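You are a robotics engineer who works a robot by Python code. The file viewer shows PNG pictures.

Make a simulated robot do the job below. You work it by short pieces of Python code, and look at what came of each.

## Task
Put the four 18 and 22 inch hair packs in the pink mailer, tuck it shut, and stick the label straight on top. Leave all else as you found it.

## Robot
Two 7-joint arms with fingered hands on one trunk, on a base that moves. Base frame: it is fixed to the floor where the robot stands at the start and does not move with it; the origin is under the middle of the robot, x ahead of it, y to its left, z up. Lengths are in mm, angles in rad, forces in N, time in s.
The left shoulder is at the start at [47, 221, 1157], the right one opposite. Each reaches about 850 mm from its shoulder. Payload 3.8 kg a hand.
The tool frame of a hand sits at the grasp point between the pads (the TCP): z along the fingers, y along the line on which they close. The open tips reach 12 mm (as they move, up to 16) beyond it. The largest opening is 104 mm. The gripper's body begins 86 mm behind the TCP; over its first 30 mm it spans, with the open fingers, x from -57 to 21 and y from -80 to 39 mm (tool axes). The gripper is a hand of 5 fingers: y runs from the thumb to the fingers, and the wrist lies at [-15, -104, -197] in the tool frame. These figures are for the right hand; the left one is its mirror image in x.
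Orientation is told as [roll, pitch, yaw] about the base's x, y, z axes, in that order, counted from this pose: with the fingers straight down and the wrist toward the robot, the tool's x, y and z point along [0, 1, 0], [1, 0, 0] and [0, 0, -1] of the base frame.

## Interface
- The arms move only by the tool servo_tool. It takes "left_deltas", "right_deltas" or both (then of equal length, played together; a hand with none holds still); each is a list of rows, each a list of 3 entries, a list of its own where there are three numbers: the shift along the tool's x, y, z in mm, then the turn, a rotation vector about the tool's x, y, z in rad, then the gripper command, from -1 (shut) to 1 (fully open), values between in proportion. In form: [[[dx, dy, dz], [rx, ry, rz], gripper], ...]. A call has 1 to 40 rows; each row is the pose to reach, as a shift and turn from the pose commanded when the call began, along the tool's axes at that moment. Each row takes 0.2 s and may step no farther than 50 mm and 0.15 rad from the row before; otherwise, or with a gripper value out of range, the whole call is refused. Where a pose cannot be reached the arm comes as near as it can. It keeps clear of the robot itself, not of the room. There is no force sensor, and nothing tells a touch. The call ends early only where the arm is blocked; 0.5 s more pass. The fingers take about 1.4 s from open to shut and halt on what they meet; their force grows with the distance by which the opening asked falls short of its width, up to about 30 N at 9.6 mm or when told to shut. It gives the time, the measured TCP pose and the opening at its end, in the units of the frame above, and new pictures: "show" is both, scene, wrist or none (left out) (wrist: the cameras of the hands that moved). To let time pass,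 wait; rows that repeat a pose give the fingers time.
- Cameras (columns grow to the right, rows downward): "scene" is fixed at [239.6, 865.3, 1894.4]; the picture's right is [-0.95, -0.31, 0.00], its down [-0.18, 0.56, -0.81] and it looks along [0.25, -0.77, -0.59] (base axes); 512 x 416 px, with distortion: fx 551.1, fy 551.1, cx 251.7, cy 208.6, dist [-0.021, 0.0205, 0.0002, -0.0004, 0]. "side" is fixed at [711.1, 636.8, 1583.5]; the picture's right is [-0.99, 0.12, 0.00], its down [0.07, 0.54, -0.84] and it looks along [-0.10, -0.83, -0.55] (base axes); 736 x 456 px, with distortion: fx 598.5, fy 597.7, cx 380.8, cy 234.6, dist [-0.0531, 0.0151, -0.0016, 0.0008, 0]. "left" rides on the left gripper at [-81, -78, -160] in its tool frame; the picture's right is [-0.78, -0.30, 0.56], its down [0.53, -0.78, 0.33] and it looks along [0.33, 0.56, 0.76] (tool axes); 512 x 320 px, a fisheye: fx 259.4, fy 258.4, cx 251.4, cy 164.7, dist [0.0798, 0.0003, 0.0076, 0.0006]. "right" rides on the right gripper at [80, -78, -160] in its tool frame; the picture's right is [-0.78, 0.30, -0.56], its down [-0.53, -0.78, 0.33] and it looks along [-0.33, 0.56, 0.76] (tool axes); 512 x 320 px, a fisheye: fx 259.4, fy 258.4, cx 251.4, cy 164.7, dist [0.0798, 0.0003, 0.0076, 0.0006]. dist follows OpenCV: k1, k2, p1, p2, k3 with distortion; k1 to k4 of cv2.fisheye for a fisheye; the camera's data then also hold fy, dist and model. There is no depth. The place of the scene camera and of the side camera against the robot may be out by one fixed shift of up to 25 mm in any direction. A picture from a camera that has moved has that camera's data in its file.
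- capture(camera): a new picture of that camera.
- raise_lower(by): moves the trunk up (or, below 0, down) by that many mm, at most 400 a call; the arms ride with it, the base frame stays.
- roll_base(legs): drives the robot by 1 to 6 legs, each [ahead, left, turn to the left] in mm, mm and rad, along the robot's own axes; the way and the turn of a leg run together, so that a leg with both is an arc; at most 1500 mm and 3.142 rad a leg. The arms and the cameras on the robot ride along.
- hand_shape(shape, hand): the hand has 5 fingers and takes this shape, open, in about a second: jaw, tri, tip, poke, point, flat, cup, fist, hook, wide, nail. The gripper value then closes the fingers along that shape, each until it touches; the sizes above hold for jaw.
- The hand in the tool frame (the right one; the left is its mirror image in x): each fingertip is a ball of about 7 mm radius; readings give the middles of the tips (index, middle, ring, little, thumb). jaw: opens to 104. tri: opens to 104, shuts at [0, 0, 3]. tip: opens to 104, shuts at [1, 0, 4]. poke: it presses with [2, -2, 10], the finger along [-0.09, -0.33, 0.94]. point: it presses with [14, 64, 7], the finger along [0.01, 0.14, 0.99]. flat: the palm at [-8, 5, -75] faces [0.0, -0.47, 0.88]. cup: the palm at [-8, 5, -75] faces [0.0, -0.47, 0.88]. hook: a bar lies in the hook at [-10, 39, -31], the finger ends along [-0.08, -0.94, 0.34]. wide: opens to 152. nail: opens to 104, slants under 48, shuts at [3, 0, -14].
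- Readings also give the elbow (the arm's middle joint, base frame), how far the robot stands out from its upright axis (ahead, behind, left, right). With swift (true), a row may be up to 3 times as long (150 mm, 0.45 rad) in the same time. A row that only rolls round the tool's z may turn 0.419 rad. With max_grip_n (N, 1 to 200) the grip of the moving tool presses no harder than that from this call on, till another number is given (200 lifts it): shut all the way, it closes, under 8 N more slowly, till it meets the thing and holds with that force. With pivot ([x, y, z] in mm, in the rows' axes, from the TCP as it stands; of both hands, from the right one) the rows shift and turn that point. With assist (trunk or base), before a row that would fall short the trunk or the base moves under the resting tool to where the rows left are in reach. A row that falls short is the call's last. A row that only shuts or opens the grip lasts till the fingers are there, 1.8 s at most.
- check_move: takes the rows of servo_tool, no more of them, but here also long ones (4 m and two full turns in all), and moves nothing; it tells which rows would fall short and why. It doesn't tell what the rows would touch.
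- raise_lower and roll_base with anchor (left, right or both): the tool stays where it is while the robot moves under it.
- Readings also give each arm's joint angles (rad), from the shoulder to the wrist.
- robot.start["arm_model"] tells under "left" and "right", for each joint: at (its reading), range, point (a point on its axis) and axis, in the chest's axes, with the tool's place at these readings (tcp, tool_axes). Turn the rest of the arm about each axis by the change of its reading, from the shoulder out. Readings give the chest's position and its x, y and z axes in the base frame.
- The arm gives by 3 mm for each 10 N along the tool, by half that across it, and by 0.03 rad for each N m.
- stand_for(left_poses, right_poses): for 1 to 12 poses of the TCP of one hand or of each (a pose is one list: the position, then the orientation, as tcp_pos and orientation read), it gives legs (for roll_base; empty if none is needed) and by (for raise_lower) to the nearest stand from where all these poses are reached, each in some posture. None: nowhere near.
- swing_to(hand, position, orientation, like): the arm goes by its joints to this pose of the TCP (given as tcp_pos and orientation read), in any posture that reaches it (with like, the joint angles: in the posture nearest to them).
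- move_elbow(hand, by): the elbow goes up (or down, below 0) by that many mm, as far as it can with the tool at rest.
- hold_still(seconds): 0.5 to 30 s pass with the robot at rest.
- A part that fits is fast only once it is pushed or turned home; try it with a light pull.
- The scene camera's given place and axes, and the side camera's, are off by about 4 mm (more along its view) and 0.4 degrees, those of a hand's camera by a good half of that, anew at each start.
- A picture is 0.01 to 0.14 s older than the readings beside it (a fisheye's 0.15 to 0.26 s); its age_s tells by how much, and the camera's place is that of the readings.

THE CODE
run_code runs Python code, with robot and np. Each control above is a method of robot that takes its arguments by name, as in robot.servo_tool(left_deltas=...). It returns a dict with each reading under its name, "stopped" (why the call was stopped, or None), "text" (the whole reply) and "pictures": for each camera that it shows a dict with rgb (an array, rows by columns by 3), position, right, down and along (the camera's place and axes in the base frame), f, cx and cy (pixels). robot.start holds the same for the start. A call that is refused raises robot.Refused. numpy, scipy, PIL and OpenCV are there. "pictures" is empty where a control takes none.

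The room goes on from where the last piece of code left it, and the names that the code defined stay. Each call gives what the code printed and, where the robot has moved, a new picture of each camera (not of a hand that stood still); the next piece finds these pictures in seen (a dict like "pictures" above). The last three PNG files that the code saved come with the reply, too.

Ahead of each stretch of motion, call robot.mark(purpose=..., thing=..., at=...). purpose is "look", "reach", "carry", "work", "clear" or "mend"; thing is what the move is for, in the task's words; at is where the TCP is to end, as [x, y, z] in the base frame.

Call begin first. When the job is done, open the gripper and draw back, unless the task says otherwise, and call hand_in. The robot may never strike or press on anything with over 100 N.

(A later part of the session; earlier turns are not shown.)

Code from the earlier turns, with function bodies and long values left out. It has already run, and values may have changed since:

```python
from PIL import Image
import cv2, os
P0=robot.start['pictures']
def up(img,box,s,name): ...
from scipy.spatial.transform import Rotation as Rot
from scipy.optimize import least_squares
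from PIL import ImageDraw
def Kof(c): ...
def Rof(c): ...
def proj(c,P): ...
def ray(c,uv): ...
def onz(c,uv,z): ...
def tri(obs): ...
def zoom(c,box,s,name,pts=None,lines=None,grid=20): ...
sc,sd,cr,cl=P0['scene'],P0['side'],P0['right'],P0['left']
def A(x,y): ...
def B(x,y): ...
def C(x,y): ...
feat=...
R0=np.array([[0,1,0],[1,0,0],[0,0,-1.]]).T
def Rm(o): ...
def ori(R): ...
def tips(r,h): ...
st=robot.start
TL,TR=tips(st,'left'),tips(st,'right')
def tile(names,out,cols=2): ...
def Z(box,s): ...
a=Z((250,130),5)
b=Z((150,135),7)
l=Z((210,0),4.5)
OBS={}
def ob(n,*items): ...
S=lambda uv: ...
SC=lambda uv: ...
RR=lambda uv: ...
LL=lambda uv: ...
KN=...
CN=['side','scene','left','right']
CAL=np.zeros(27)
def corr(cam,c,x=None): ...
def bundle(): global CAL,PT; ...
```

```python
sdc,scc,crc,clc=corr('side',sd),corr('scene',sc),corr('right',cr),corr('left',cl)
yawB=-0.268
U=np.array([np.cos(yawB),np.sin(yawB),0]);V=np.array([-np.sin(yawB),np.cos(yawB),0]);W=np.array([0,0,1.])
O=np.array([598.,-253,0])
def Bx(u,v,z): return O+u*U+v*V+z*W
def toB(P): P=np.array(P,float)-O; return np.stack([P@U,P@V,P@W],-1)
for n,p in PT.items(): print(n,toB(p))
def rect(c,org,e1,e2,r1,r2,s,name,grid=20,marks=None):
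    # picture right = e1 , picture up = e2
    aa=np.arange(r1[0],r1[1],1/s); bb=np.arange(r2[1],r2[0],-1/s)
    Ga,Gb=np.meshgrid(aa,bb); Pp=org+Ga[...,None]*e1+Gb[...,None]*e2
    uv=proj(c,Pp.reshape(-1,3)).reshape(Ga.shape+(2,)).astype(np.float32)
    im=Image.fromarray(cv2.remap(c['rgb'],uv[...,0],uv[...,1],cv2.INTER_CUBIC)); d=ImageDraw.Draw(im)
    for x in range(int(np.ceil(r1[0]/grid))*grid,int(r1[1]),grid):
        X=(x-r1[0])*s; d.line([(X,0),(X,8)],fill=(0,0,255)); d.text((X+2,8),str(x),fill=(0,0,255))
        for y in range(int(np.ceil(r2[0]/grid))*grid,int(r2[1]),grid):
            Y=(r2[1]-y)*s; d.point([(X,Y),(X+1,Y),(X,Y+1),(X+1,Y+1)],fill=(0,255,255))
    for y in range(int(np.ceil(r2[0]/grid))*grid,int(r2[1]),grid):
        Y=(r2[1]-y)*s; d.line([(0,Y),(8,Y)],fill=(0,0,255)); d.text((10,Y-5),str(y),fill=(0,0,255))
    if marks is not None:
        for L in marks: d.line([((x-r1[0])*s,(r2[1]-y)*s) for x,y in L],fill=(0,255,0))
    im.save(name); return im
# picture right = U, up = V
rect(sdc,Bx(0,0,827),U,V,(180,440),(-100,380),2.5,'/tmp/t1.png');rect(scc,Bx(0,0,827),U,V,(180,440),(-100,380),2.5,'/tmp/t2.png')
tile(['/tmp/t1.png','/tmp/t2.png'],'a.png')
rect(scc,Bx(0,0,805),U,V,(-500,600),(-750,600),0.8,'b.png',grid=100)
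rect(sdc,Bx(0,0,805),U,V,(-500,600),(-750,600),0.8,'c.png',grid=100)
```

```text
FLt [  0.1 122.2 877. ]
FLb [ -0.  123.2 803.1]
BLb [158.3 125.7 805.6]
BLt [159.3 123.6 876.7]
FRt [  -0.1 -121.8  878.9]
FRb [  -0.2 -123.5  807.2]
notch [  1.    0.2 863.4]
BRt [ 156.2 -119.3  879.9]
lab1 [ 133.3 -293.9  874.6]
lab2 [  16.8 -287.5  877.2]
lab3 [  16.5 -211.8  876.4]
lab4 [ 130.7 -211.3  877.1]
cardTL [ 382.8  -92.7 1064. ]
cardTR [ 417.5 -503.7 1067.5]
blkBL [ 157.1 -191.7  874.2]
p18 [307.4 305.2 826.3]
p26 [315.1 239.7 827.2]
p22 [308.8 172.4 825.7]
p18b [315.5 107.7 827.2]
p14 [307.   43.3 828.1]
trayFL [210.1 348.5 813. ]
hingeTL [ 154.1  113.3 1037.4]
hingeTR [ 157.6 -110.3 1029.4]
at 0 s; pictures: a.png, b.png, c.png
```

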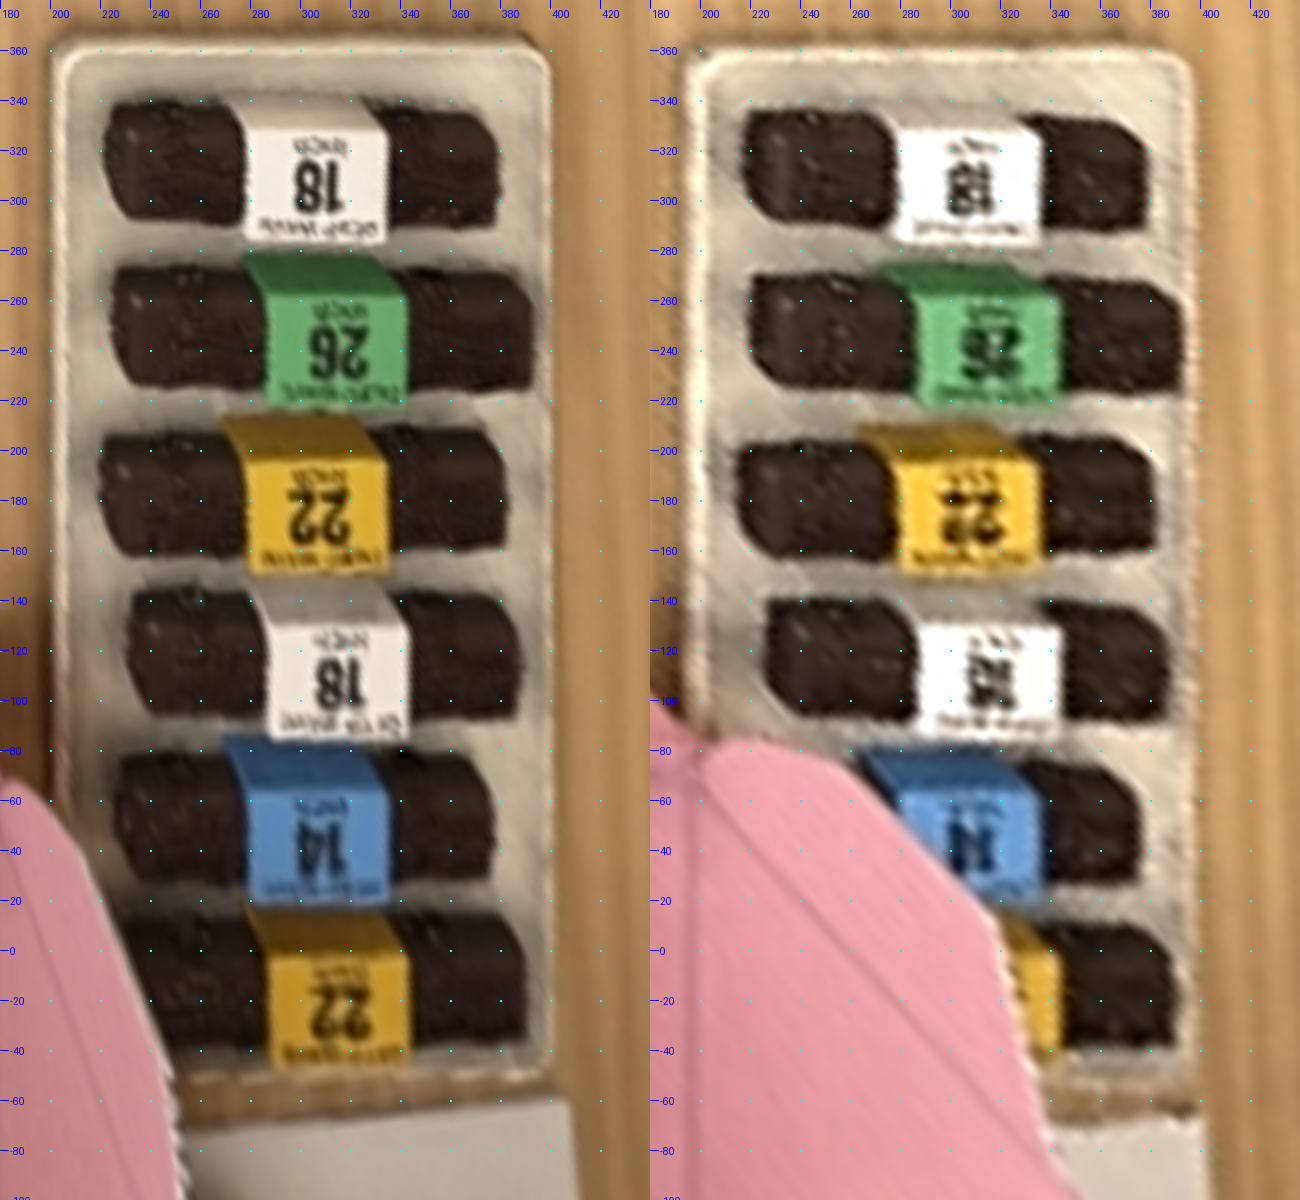

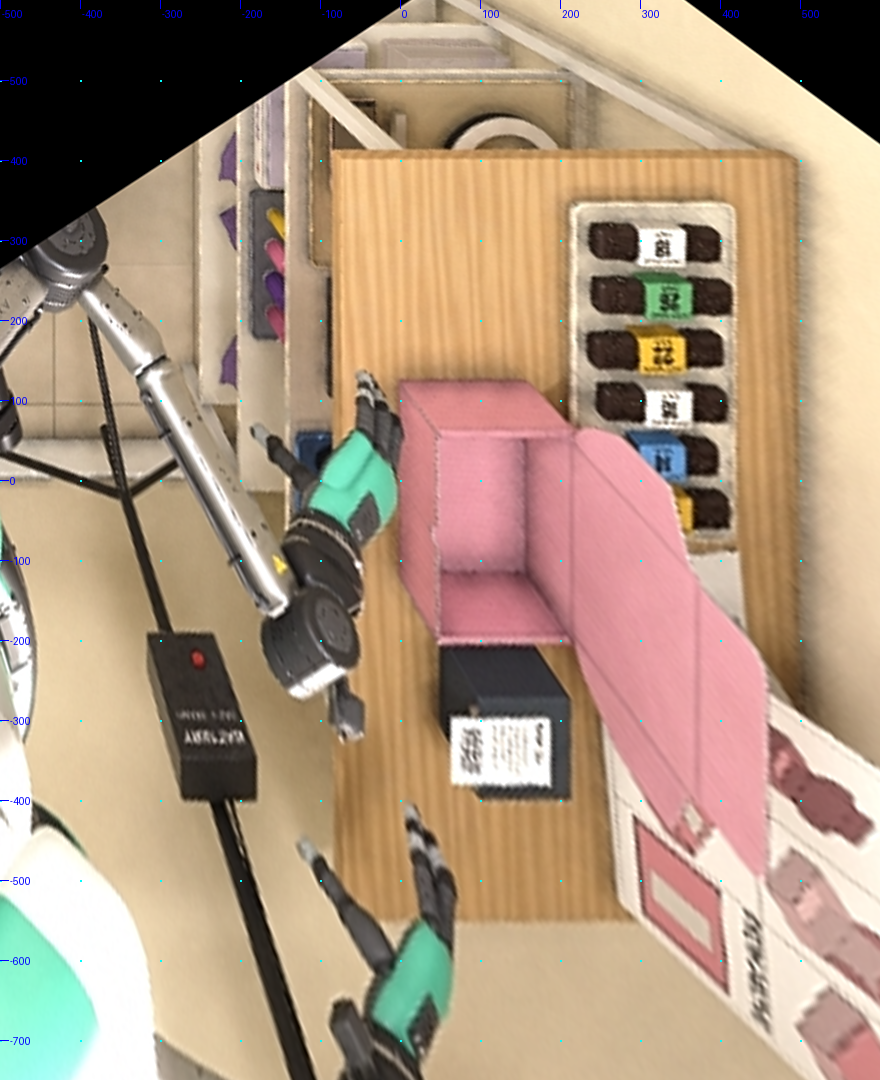

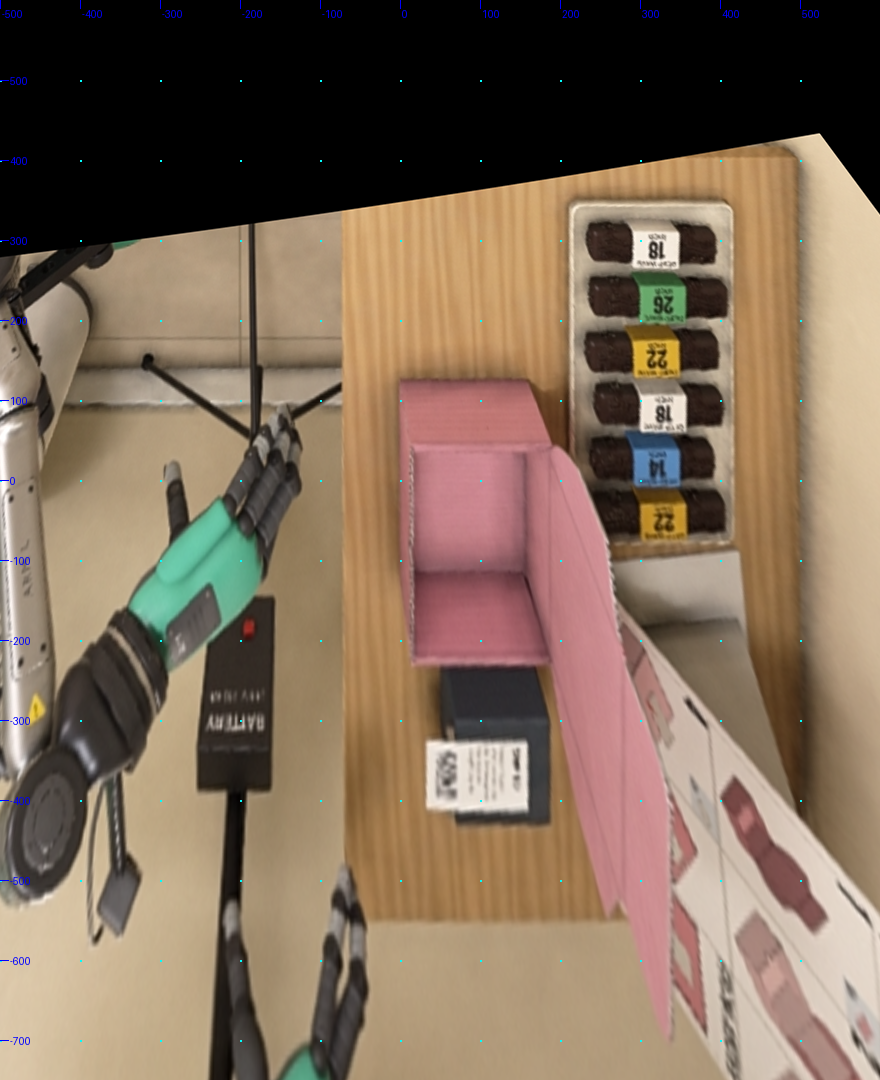

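```python
def warp(img,quad,size,name):
    H=cv2.getPerspectiveTransform(np.float32([[0,0],[size[0],0],size,[0,size[1]]]),np.float32(quad))
    Image.fromarray(cv2.warpPerspective(img,H,tuple(size),flags=cv2.INTER_CUBIC|cv2.WARP_INVERSE_MAP)).save(name)
# card plane
cTL,cTR=PT['cardTL'],PT['cardTR']; e1=(cTR-cTL); Lc=np.linalg.norm(e1); e1/=Lc
cBR=onz(scc,B(921,351),812); print(toB(cBR),Lc)
e2=cTR-cBR; e2-=e1*(e2@e1); Hc=np.linalg.norm(e2); e2/=Hc; print(Hc)
rect(crc,cTL,e1,e2,(0,Lc),(-Hc,0),2.2,'/tmp/t1.png',grid=1000);rect(scc,cTL,e1,e2,(0,Lc),(-Hc,0),2.2,'/tmp/t2.png',grid=1000)
tile(['/tmp/t1.png','/tmp/t2.png'],'a.png',cols=1)
rect(scc,Bx(156,0,0),-V,W,(-210,210),(790,1130),2.2,'/tmp/t1.png');rect(sdc,Bx(156,0,0),-V,W,(-210,210),(790,1130),2.2,'/tmp/t2.png')
tile(['/tmp/t1.png','/tmp/t2.png'],'b.png',cols=1)
rect(crc,Bx(156,0,0),-V,W,(-210,210),(790,1130),2.2,'c.png')
```

```text
[ 265.6 -513.7  812. ] 412.5078610963768
297.33616898481006
at 0 s; pictures: t2.png, b.png, c.png
```

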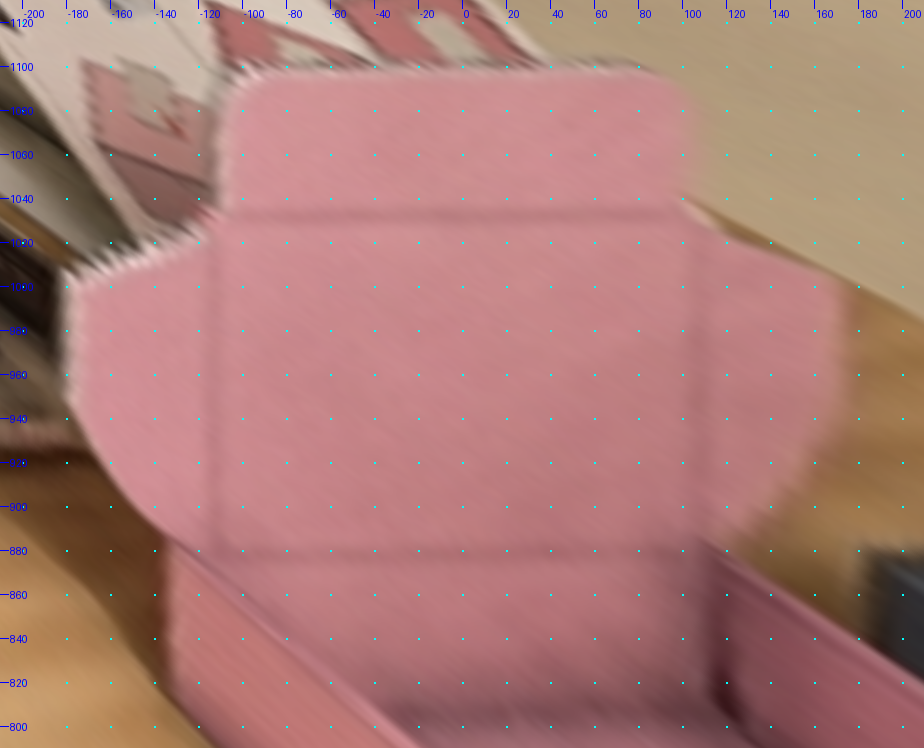

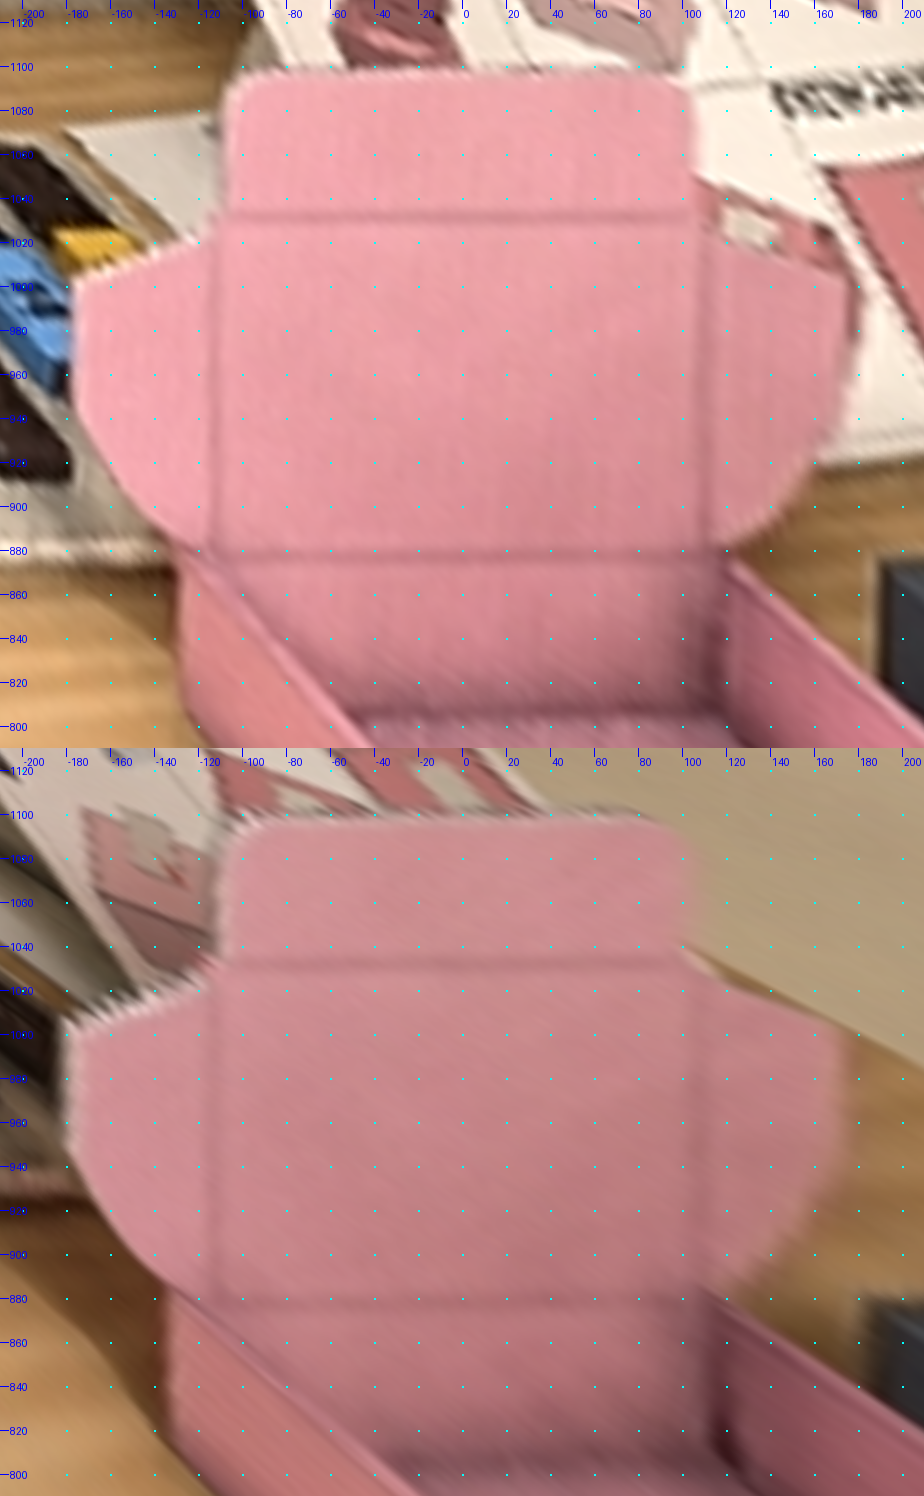

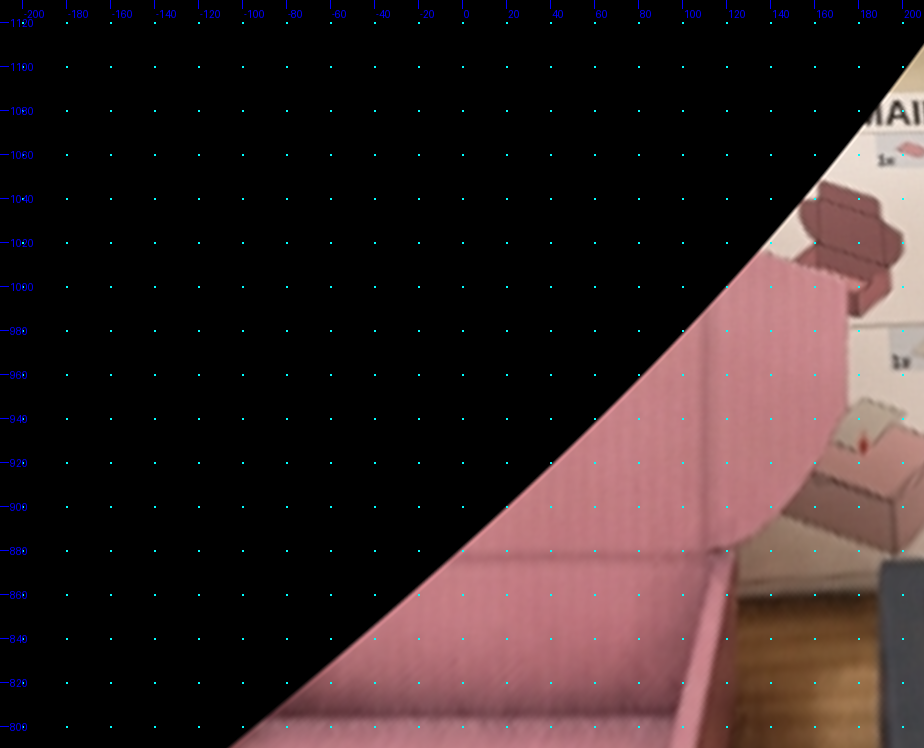

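View /workdir/runs/start0/a.png

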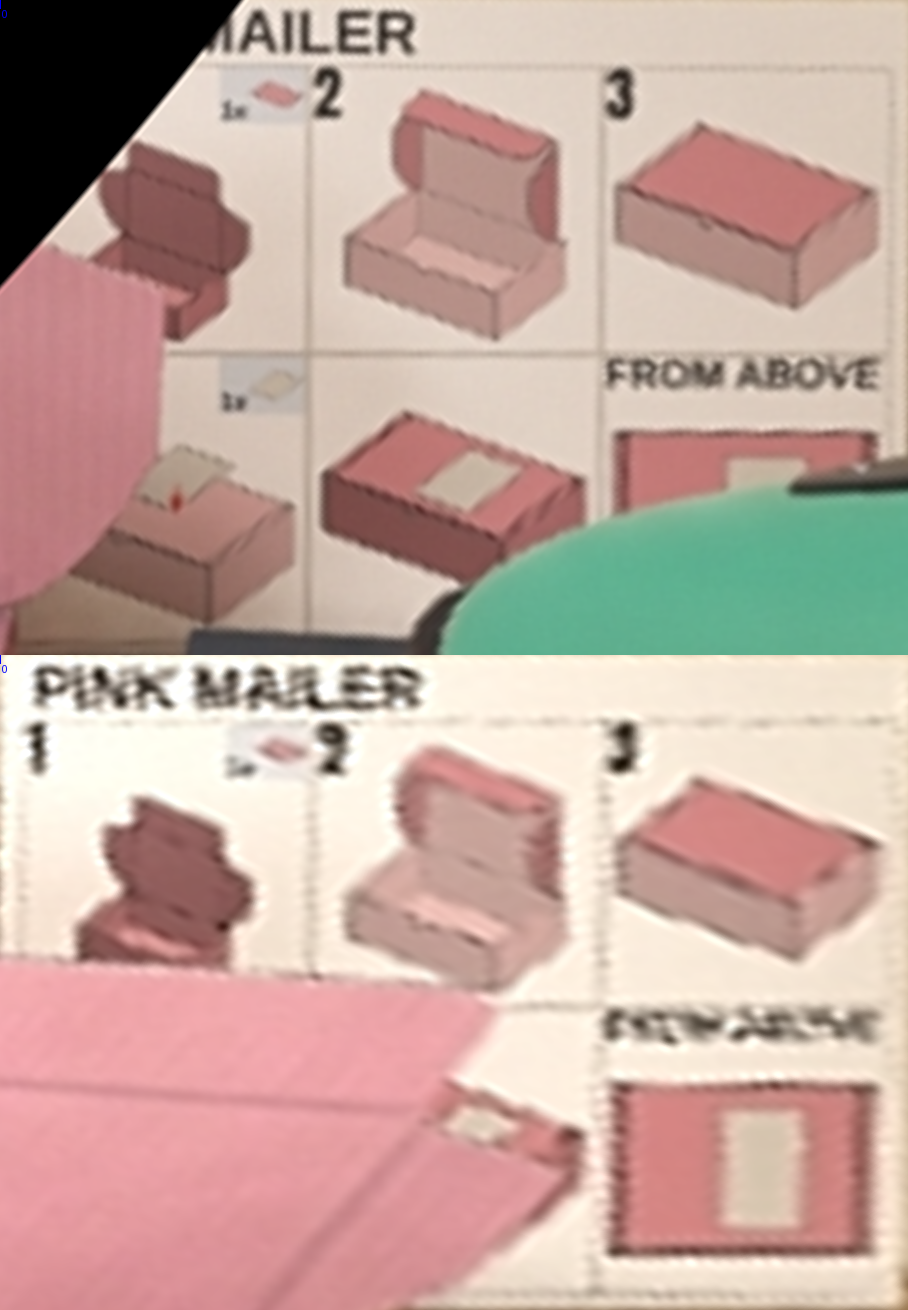

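```python
print('tripod foot',toB(onz(crc,(77,254),10)),toB(onz(clc,(478,244),10)),toB(onz(scc,(367,398),10)))
print(tri([(crc,(77,254)),(clc,(478,244))]))
print('foot2',toB(onz(sdc,(552,380),10)))
print('pole',toB(tri([(sdc,(480,263)),(scc,(366,252))])[0]))
print('robot',toB([0,0,0]))
print('table leg',toB(onz(clc,(343,214),0)),toB(onz(crc,(190,270),0)))
print('base front',[onz(crc,(42,290),z) for z in (100,200,300)],[onz(clc,(478,289),z) for z in (100,200,300)])
def pose(p,R): return list(map(float,p))+list(map(float,ori(R)))
def Rb(roll=0,pitch=0,yaw=0): return Rot.from_euler('z',yawB).as_matrix()@Rm([roll,pitch,yaw])
G=[(307,305),(307,173),(315,107),(315,-24)]
Lp=[pose(Bx(u,v,818),Rb(0,0,-np.pi/2)) for u,v in G]+[pose(Bx(100,0,820),Rb())]
r=robot.stand_for(left_poses=Lp); print(r['text'])
for p in Lp: print(robot.stand_for(left_poses=[p])['text'])
rect(crc,Bx(0,0,0),U,V,(-1200,400),(-1000,900),0.5,'/tmp/t1.png',grid=200);rect(clc,Bx(0,0,0),U,V,(-1200,400),(-1000,900),0.5,'/tmp/t2.png',grid=200)
tile(['/tmp/t1.png','/tmp/t2.png'],'a.png')
```

```text
tripod foot [-243.6 -127.    10. ] [-244.8 -123.1   10. ] [-316.6 -320.6   10. ]
(array([ 329. , -310.2,   -4.8]), [array([-0.1,  0.1]), array([-0.1, -0.1])])
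foot2 [-506.9 -633.9   10. ]
pole [-200.9 -377.8  665.7]
robot [-643.6   85.6    0. ]
table leg [ 14.6 374.5   0. ] [  20.4 -519.8    0. ]
base front [array([ 164.1, -268.8,  100. ]), array([ 179.8, -277.9,  200. ]), array([ 195.5, -286.9,  300. ])] [array([ 203.8, -212.2,  100. ]), array([ 221.9, -198. ,  200. ]), array([ 240. , -183.9,  300. ])]
legs: [[300.0, 0.0, 0.0], [0.0, 0.0, -1.047]]
by: -100.0
legs: [[375.0, 75.0, 0.0], [0.0, 0.0, -0.524]]
by: -100.0
legs: [[300.0, 0.0, 0.0], [0.0, 0.0, -0.524]]
by: -200.0
legs: [[300.0, -75.0, 0.0], [0.0, 0.0, -1.047]]
by: 0.0
legs: [[225.0, -75.0, 0.0], [0.0, 0.0, -1.047]]
by: -200.0
legs: [[300.0, -75.0, 0.0]]
by: 0.0
at 0 s; pictures: scene, side, t1.png, t2.png, a.png
```

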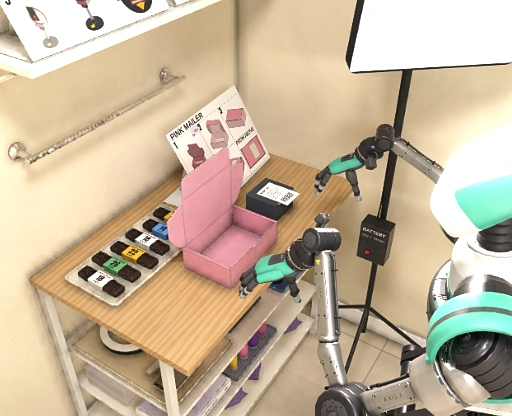

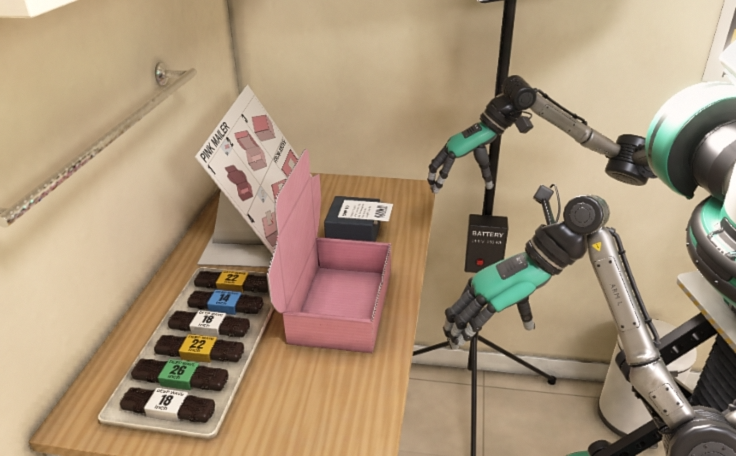

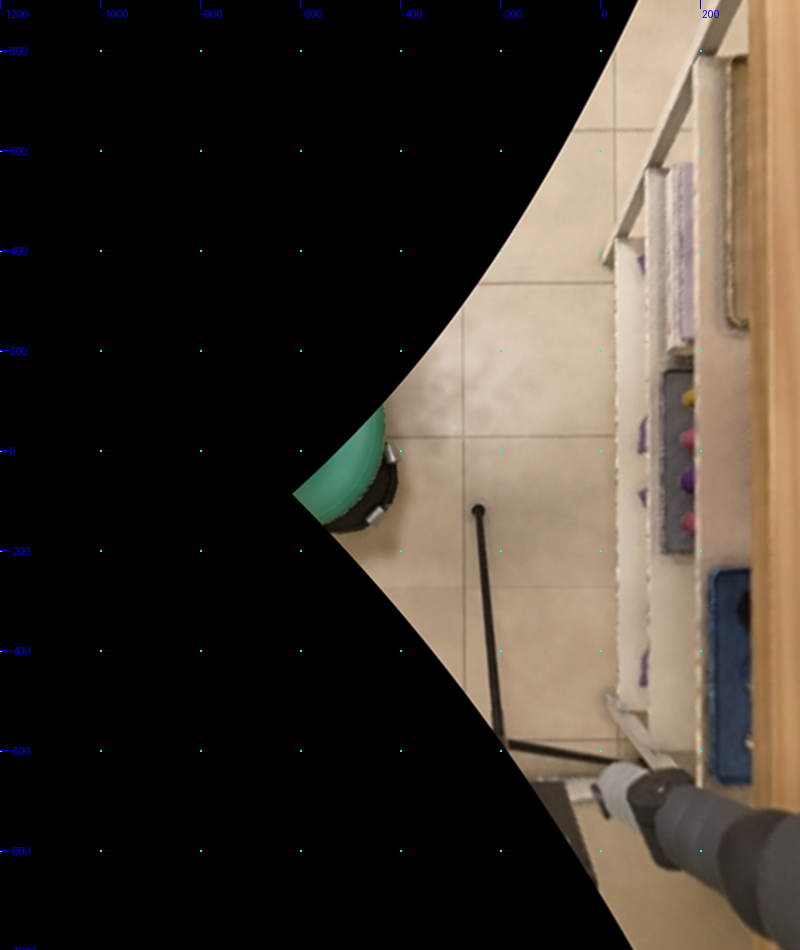

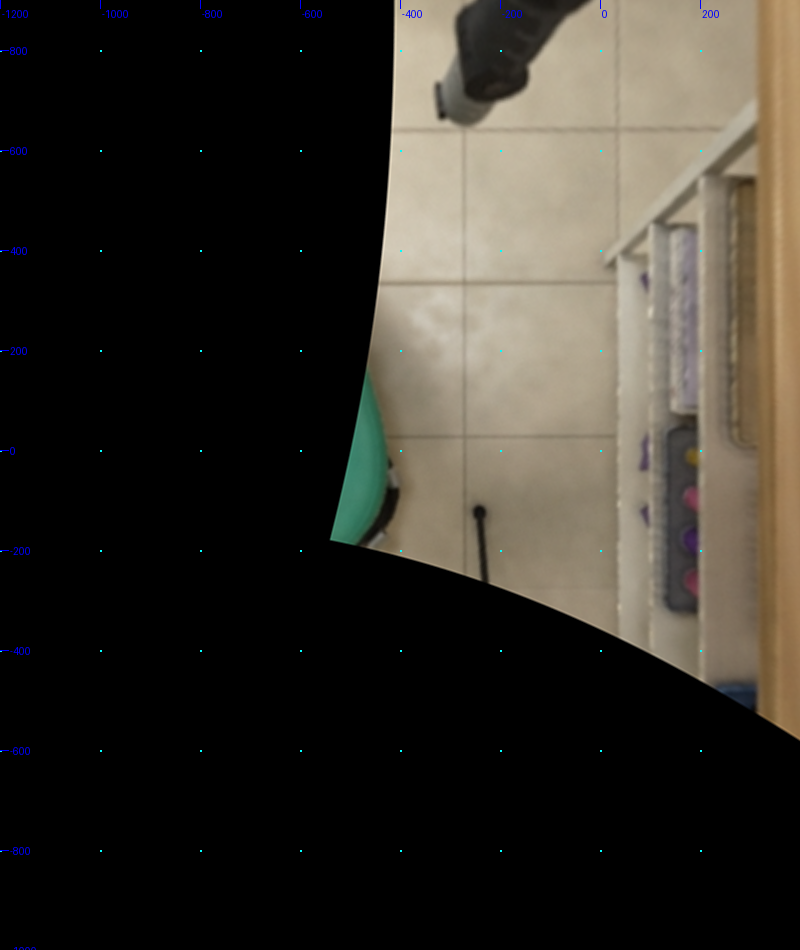

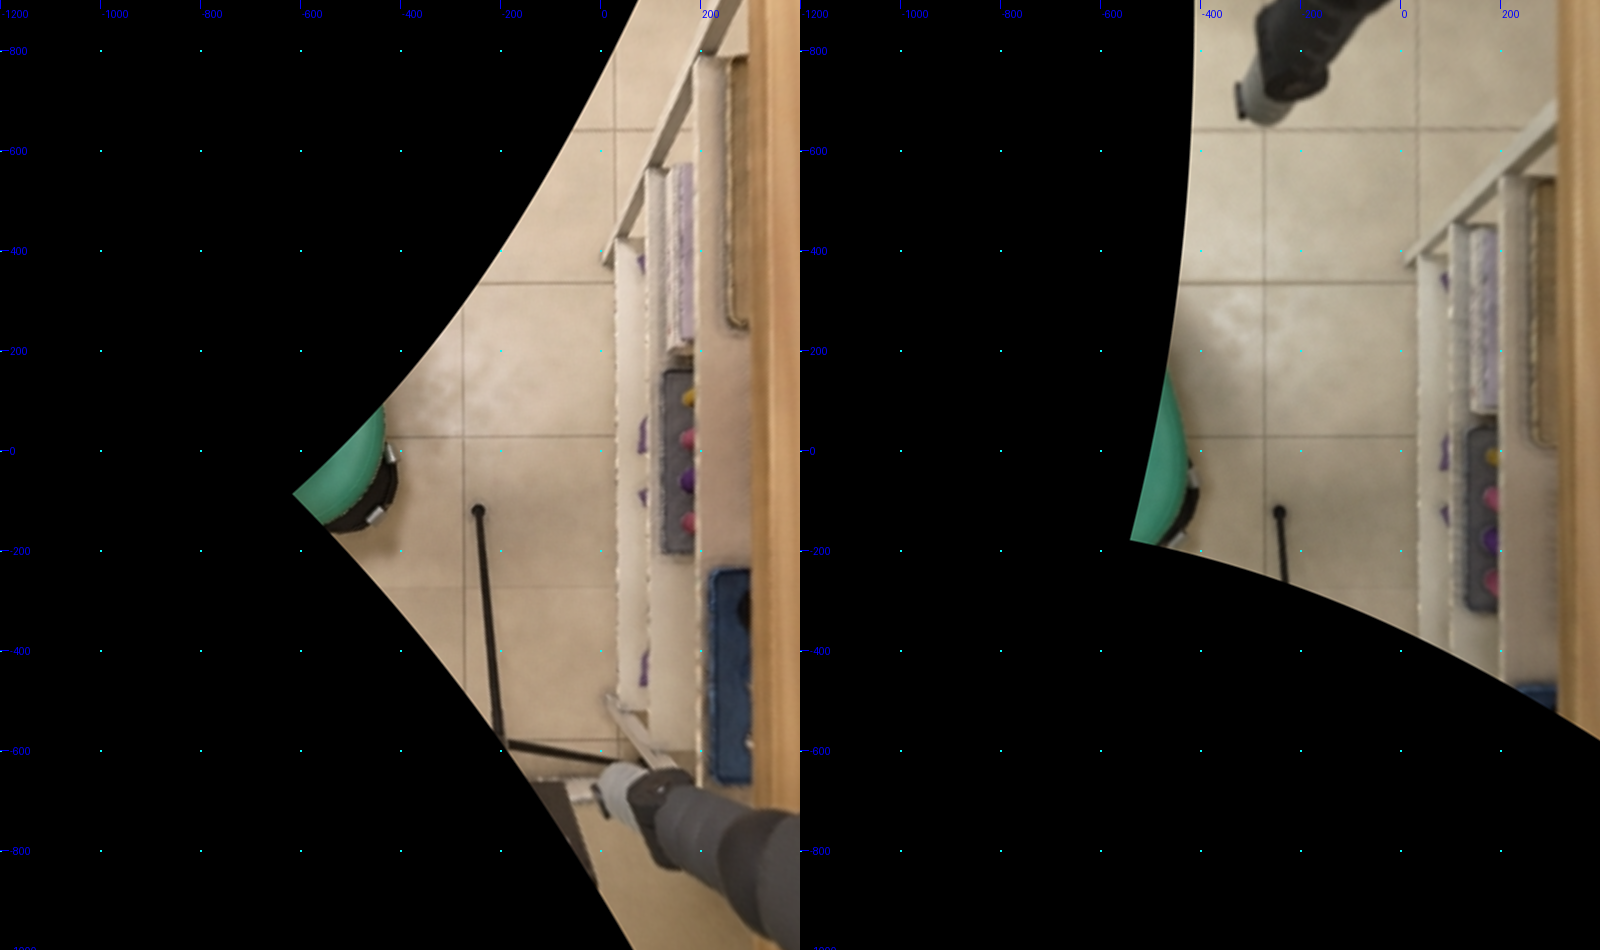

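```python
AM=robot.start['arm_model']
def fk(h,q):
    m=AM[h]; R=np.eye(3); t=np.zeros(3); pts=[]; axs=[]
    for i in range(7):
        p=np.array(m['point'][i]); ax=np.array(m['axis'][i]); ax=ax/np.linalg.norm(ax)
        pts.append(R@p+t); axs.append(R@ax)
        Ri=Rot.from_rotvec(ax*(q[i]-m['at'][i])).as_matrix()
        t=R@(p-Ri@p)+t; R=R@Ri
    return R@np.array(m['tcp'])+t, R@np.array(m['tool_axes']).T, np.array(pts), np.array(axs)
def chest(r): return np.array(r['chest position']),np.array(r['chest axes']).T
def ik(h,ch,p,R,q0,it=120,w=0.0):
    cp,cR=ch; pl=cR.T@(p-cp); Rl=cR.T@R; q=np.array(q0,float); lo,hi=np.array(AM[h]['range']).T
    for _ in range(it):
        x,Rx,pts,axs=fk(h,q); e=np.r_[(pl-x)/300,Rot.from_matrix(Rl@Rx.T).as_rotvec()]
        if np.linalg.norm(e)<5e-4: break
        J=np.vstack([np.cross(axs,x-pts).T/300,axs.T])
        dq=J.T@np.linalg.solve(J@J.T+0.003*np.eye(6),e)
        sat=((q<=lo+.021)&(dq<0))|((q>=hi-.021)&(dq>0))
        if sat.any():
            J[:,sat]=0; dq=J.T@np.linalg.solve(J@J.T+0.003*np.eye(6),e)
        dq*=min(1,0.3/np.abs(dq).max()); q=np.clip(q+dq,lo+.02,hi-.02)
    return q,np.linalg.norm(e)*300,pts@cR.T+cp
def chest_at(u,v,rel,dz=0,pitch=0.1308,fw=11):
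    hd=yawB+rel; Rz=Rot.from_euler('z',hd).as_matrix()
    return Bx(u,v,1161.4+dz)+Rz@np.array([fw,0,0]),Rz@Rot.from_euler('y',pitch).as_matrix()
for h in ('left','right'):
    x,R,pts,axs=fk(h,st[h+'_joint angles']); cp,cR=chest(st); print(cR@x+cp,pts@cR.T+cp)
qL,qR=st['left_joint angles'],st['right_joint angles']
best=0
for q4 in np.linspace(0.04,1.2,12):
    q=list(qL);q[3]=q4; x,R,pts,axs=fk('left',q); print(round(q4,2),np.linalg.norm(pts[5]-pts[1]))
for stand in [(-330,220,-0.5),(-330,220,-0.7),(-320,260,-0.7),(-310,300,-0.8),(-310,220,-0.9)]:
    ch=chest_at(*stand); print(stand)
    for u,v in G:
        q,e,pts=ik('left',ch,Bx(u,v,818),Rb(0,0,-np.pi/2),qL); print('  ',np.round(q,2).tolist(),round(e),toB(pts[3]),toB(pts[5]))
    q,e,pts=ik('left',ch,Bx(90,0,820),Rb(),qL); print('  place',np.round(q,2).tolist(),round(e),toB(pts[3]),toB(pts[5]))
zoom(sc,(330,120,512,416),3.5,'a.png');zoom(sd,(500,60,736,456),2.6,'b.png');zoom(cl,(0,80,260,320),3.5,'c.png')
```

```text
[468.7  14.2 975.8] [[  47.7  152.1 1156.4]
 [  47.7  221.1 1156.4]
 [ 103.7  233.1 1090.2]
 [ 253.3  242.2  948.2]
 [ 306.3  170.4 1010.8]
 [ 364.5   29.  1173.2]
 [ 397.5   29.1 1129.3]]
[ 402.  -440.4  963.6] [[  47.6 -152.1 1156.5]
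 [  47.6 -221.1 1156.5]
 [  30.  -289.6 1104.9]
 [  14.6 -461.9  992. ]
 [ 111.7 -477.6 1039.2]
 [ 297.3 -455.5 1160.8]
 [ 330.5 -455.5 1116.8]]
0.04 620.9621846426951
0.15 622.5653366535453
0.25 622.4438012062615
0.36 620.5979194839633
0.46 617.03287370588
0.57 611.7586743158655
0.67 604.790135338552
0.78 596.1468381729629
0.88 585.8530842492789
0.99 573.9378371647479
1.09 560.4346551592149
1.2 545.3816151188903
(-330, 220, -0.5)
   [0.54, 0.86, -0.17, 1.35, 1.44, -1.42, -1.13] 0 [ 16.6 530.  989.2] [ 321.9  409.5 1015.3]
   [0.78, 0.63, -0.39, 1.28, 1.26, -1.36, -0.95] 0 [ 45.6 453.  979.2] [ 321.9  277.5 1015.3]
   [0.92, 0.48, -0.48, 1.11, 1.19, -1.32, -0.93] 0 [ 60.7 399.  988.3] [ 330.   211.5 1015.2]
   [1.23, 0.12, -0.59, 0.55, 1.1, -1.17, -1.0] 0 [  66.8  276.3 1044.9] [ 329.9   80.5 1015.2]
  place [0.6, 0.1, -0.88, 1.8, -0.22, -1.88, 1.26] 0 [-45.9 322.7 904. ] [ -14.5   15.1 1017.2]
(-330, 220, -0.7)
   [0.01, 1.01, 0.28, 1.5, 1.58, -1.35, -1.12] 0 [  21.   542.8 1006.1] [ 322.   409.5 1015.3]
   [0.43, 0.88, -0.12, 1.48, 1.38, -1.3, -0.89] 0 [ 58.6 472.9 984.5] [ 321.9  277.5 1015.3]
   [0.64, 0.75, -0.27, 1.36, 1.27, -1.3, -0.85] 0 [ 76.4 418.4 978.8] [ 330.   211.5 1015.2]
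   [0.96, 0.45, -0.46, 1.02, 1.1, -1.24, -0.81] 0 [ 91.2 306.5 995.3] [ 329.9   80.5 1015.3]
  place [0.49, 0.26, -0.74, 1.97, -0.22, -1.95, 1.3] 0 [-19.3 321.  895.6] [ -14.5   15.1 1017.2]
(-320, 260, -0.7)
   [0.08, 1.0, 0.18, 1.56, 1.54, -1.3, -1.02] 0 [  36.7  573.3 1001.2] [ 322.   409.5 1015.2]
   [0.51, 0.82, -0.2, 1.49, 1.31, -1.29, -0.82] 0 [ 73.8 490.6 977.5] [ 322.   277.5 1015.2]
   [0.71, 0.68, -0.34, 1.34, 1.21, -1.29, -0.79] 0 [ 89.7 433.3 976.1] [ 330.   211.5 1015.2]
   [1.03, 0.36, -0.51, 0.91, 1.06, -1.2, -0.79] 0 [  98.5  314.6 1004.7] [ 329.9   80.5 1015.3]
  place [0.57, 0.16, -0.79, 1.83, -0.24, -1.94, 1.33] 0 [-13.9 323.3 901.3] [ -14.5   15.1 1017.2]
(-310, 300, -0.8)
   [-0.13, 0.98, 0.35, 1.67, 1.52, -1.26, -0.94] 0 [  53.6  599.7 1000.7] [ 322.   409.5 1015.2]
   [0.4, 0.87, -0.13, 1.57, 1.3, -1.24, -0.72] 0 [ 96.7 514.9 979.3] [ 322.   277.5 1015.2]
   [0.63, 0.73, -0.29, 1.41, 1.19, -1.25, -0.7] 0 [111.2 454.1 974.5] [ 330.   211.5 1015.2]
   [1.0, 0.41, -0.47, 0.96, 1.03, -1.18, -0.71] 0 [115.8 330.1 999.6] [ 330.    80.5 1015.2]
  place [0.59, 0.13, -0.75, 1.77, -0.26, -1.97, 1.37] 0 [  1.6 324.1 904.6] [ -14.5   15.1 1017.2]
(-310, 220, -0.9)
   [-0.48, 0.81, 0.84, 1.68, 1.56, -1.41, -1.14] 0 [ 16.  529.1 992.7] [ 322.   409.5 1015.3]
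   [-0.2, 0.96, 0.42, 1.71, 1.48, -1.22, -0.85] 0 [ 71.6 490.6 998.3] [ 322.   277.5 1015.2]
   [0.12, 0.97, 0.12, 1.63, 1.4, -1.19, -0.75] 0 [102.1 448.2 994.8] [ 330.   211.5 1015.2]
   [0.62, 0.74, -0.26, 1.38, 1.16, -1.23, -0.64] 0 [125.4 335.5 976. ] [ 330.    80.5 1015.2]
  place [0.9, 0.78, -1.21, 2.16, 0.4, -1.99, 1.99] 0 [ 143.2  303.8 1001. ] [ -14.4   15.1 1017.2]
at 0 s; pictures: a.png, b.png, c.png
```

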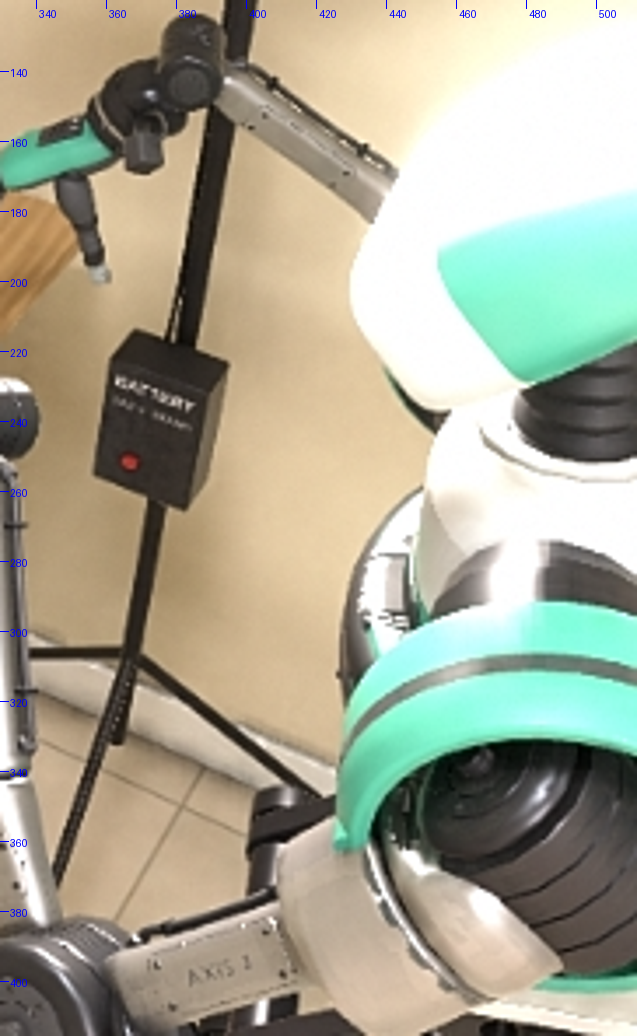

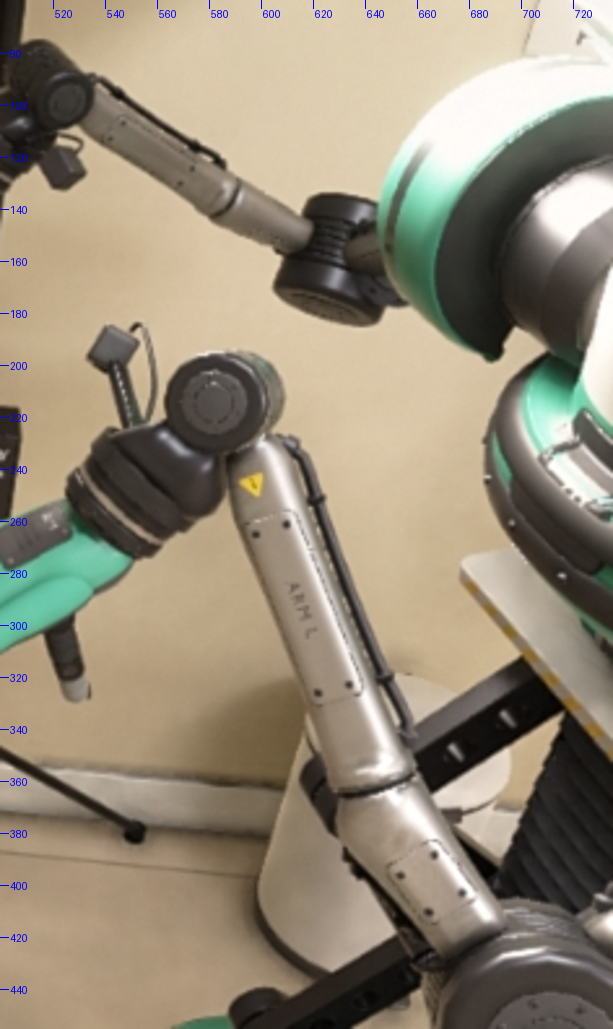

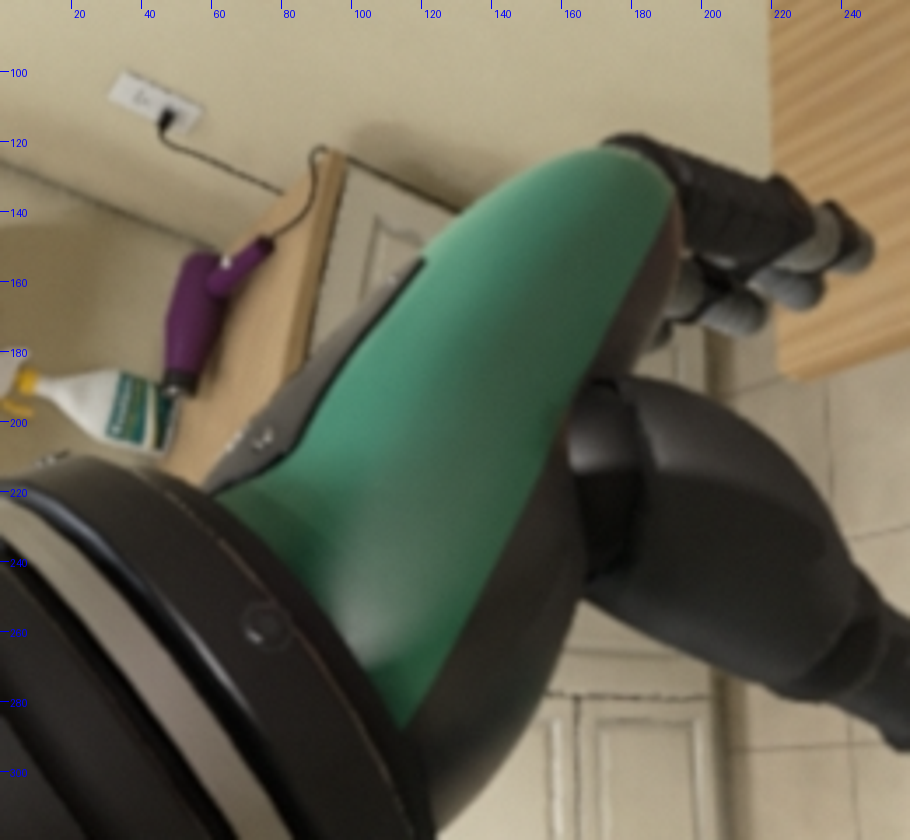

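```python
def TB(*o):
    p,e=tri(list(o)); return toB(p),e
print('junction',TB((sdc,(476,337)),(scc,(368,307))))
print('bar mount',TB((sdc,(161,73)),(scc,(164,75))),'bar end',TB((sdc,(194,72)),(scc,(184,77))))
print('knee',tri([(sdc,(622,362)),(scc,(408,352))]))
print('softbox',TB((sdc,(478,1)),(scc,(350,70))))
def line3(c1,a1,b1,c2,a2,b2,zs=None,vs=None):
    n1=np.cross(ray(c1,a1),ray(c1,b1));n2=np.cross(ray(c2,a2),ray(c2,b2))
    for z in zs or []: print(toB(np.linalg.solve(np.array([n1,n2,W]),[n1@c1['position'],n2@c2['position'],z])))
    for v in vs or []: print(toB(np.linalg.solve(np.array([n1,n2,V]),[n1@c1['position'],n2@c2['position'],v+O@V])))
line3(sdc,(488,210),(509,10),scc,(382,212),(407,72),zs=[300,700,1000,1300])
line3(sdc,(5,217),(194,72),scc,(27,162),(184,77),vs=[0,300])
def twist(d,th):
    Vm=np.array([[np.sin(th)/th,-(1-np.cos(th))/th],[(1-np.cos(th))/th,np.sin(th)/th]]); return np.linalg.solve(Vm,d),Vm
stand=(-330,235,-0.65); tgt=Bx(stand[0],stand[1],0)[:2]; x0,y0,h0=st['robot x, y, heading']; th=yawB+stand[2]-h0
leg,_=twist(tgt-[x0,y0],th); print(tgt,leg,th)
# hand poses in the robot frame for the roll
Rz=Rot.from_euler('z',th+h0).as_matrix()
pre=Bx(300,305,940); preR=Rb(0,0,-np.pi/2)
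pL0=Rz.T@(pre-np.r_[tgt,0])+[x0,y0,0]; RL0=Rz.T@preR; print(pL0,ori(RL0))
pR0=np.array([385,-235,985.]); RR0=Rm([0,-0.2,0.25])
qr,e,ptsR=ik('right',chest(st),pR0,RR0,qR); print(np.round(qr,2).tolist(),e)
ql,e,ptsL=ik('left',chest(st),pL0,RL0,qL); print(np.round(ql,2).tolist(),e)
for s in np.linspace(0.01,1,6):
    d=twist([1,0],th*s)[1]@leg*s; Rs=Rot.from_euler('z',th*s).as_matrix(); f=lambda p:toB(Rs@p+np.r_[d,0])
    print(round(s,1),'base',f(np.zeros(3))[:2],'Rtip',f(pR0+RR0@[0,70,0]),'Rwr',f(ptsR[5]),'Relb',f(ptsR[3]),'L',f(pL0),'Lelb',f(ptsL[3]))
```

```text
junction (array([-217. , -455.7,  340.3]), [array([-0.1, -0.4]), array([-0. ,  0.4])])
bar mount (array([ 503. , -243.5, 1177.4]), [array([0.1, 0.1]), array([-0., -0.])]) bar end (array([ 441.8, -269.4, 1174.4]), [array([-0.2, -0.3]), array([0.1, 0.3])])
knee (array([ 136.4, -129. ,  722.8]), [array([-0.2, -1. ]), array([-0.1,  0.8])])
softbox (array([-139.9, -221.7, 1343.8]), [array([-0.3, -0.8]), array([0.2, 0.6])])
[-210.8 -435.3  300. ]
[-210.2 -445.8  700. ]
[-209.8 -453.6 1000. ]
[-209.4 -461.4 1300. ]
[ 456.1    0.  1165.1]
[ 548.5  300.  1104.1]
[342.  61.] [292.3 214.8] -0.921
[456.4 437.6 940. ] [ 0.   0.  -0.9]
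[0.08, 0.89, 0.27, 2.49, 0.97, -1.45, 0.36] 35.260092306416546
[0.36, 0.94, 0.29, 1.61, 1.46, -1.68, -0.9] 0.01592671024316766
0.0 base [-641.4   88.5] Rtip [-149.2   -6.8  998.9] Rwr [-283.4 -127.6 1164.8] Relb [-460.8 -332.5  977.8] L [-312.2  628.3  940. ] Lelb [-651.1  564.2 1002.4]
0.2 base [-591.5  140. ] Rtip [-124.7  -42.9  998.9] Rwr [-278.7 -137.4 1164.8] Relb [-490.3 -306.7  977.8] L [-169.9  611.1  940. ] Lelb [-514.8  609.6 1002.4]
0.4 base [-533.1  181.6] Rtip [-107.2  -82.9  998.9] Rwr [-275.7 -147.9 1164.8] Relb [-514.6 -276.   977.8] L [-33.  568.5 940. ] Lelb [-372.5  629.5 1002.4]
0.6 base [-468.1  211.9] Rtip [ -97.2 -125.4  998.9] Rwr [-274.8 -158.8 1164.8] Relb [-532.9 -241.5  977.8] L [ 93.9 501.7 940. ] Lelb [-228.9  623.3 1002.4]
0.8 base [-398.7  230. ] Rtip [ -95.2 -169.   998.9] Rwr [-275.8 -169.6 1164.8] Relb [-544.6 -204.1  977.8] L [206.5 413.1 940. ] Lelb [ -88.9  591.2 1002.4]
1.0 base [-327.1  235.2] Rtip [-101.  -212.3  998.9] Rwr [-278.8 -180.1 1164.8] Relb [-549.4 -165.3  977.8] L [301.2 305.5 940. ] Lelb [  43.   534.2 1002.4]
at 0 s; pictures: none, as the robot has not moved
```

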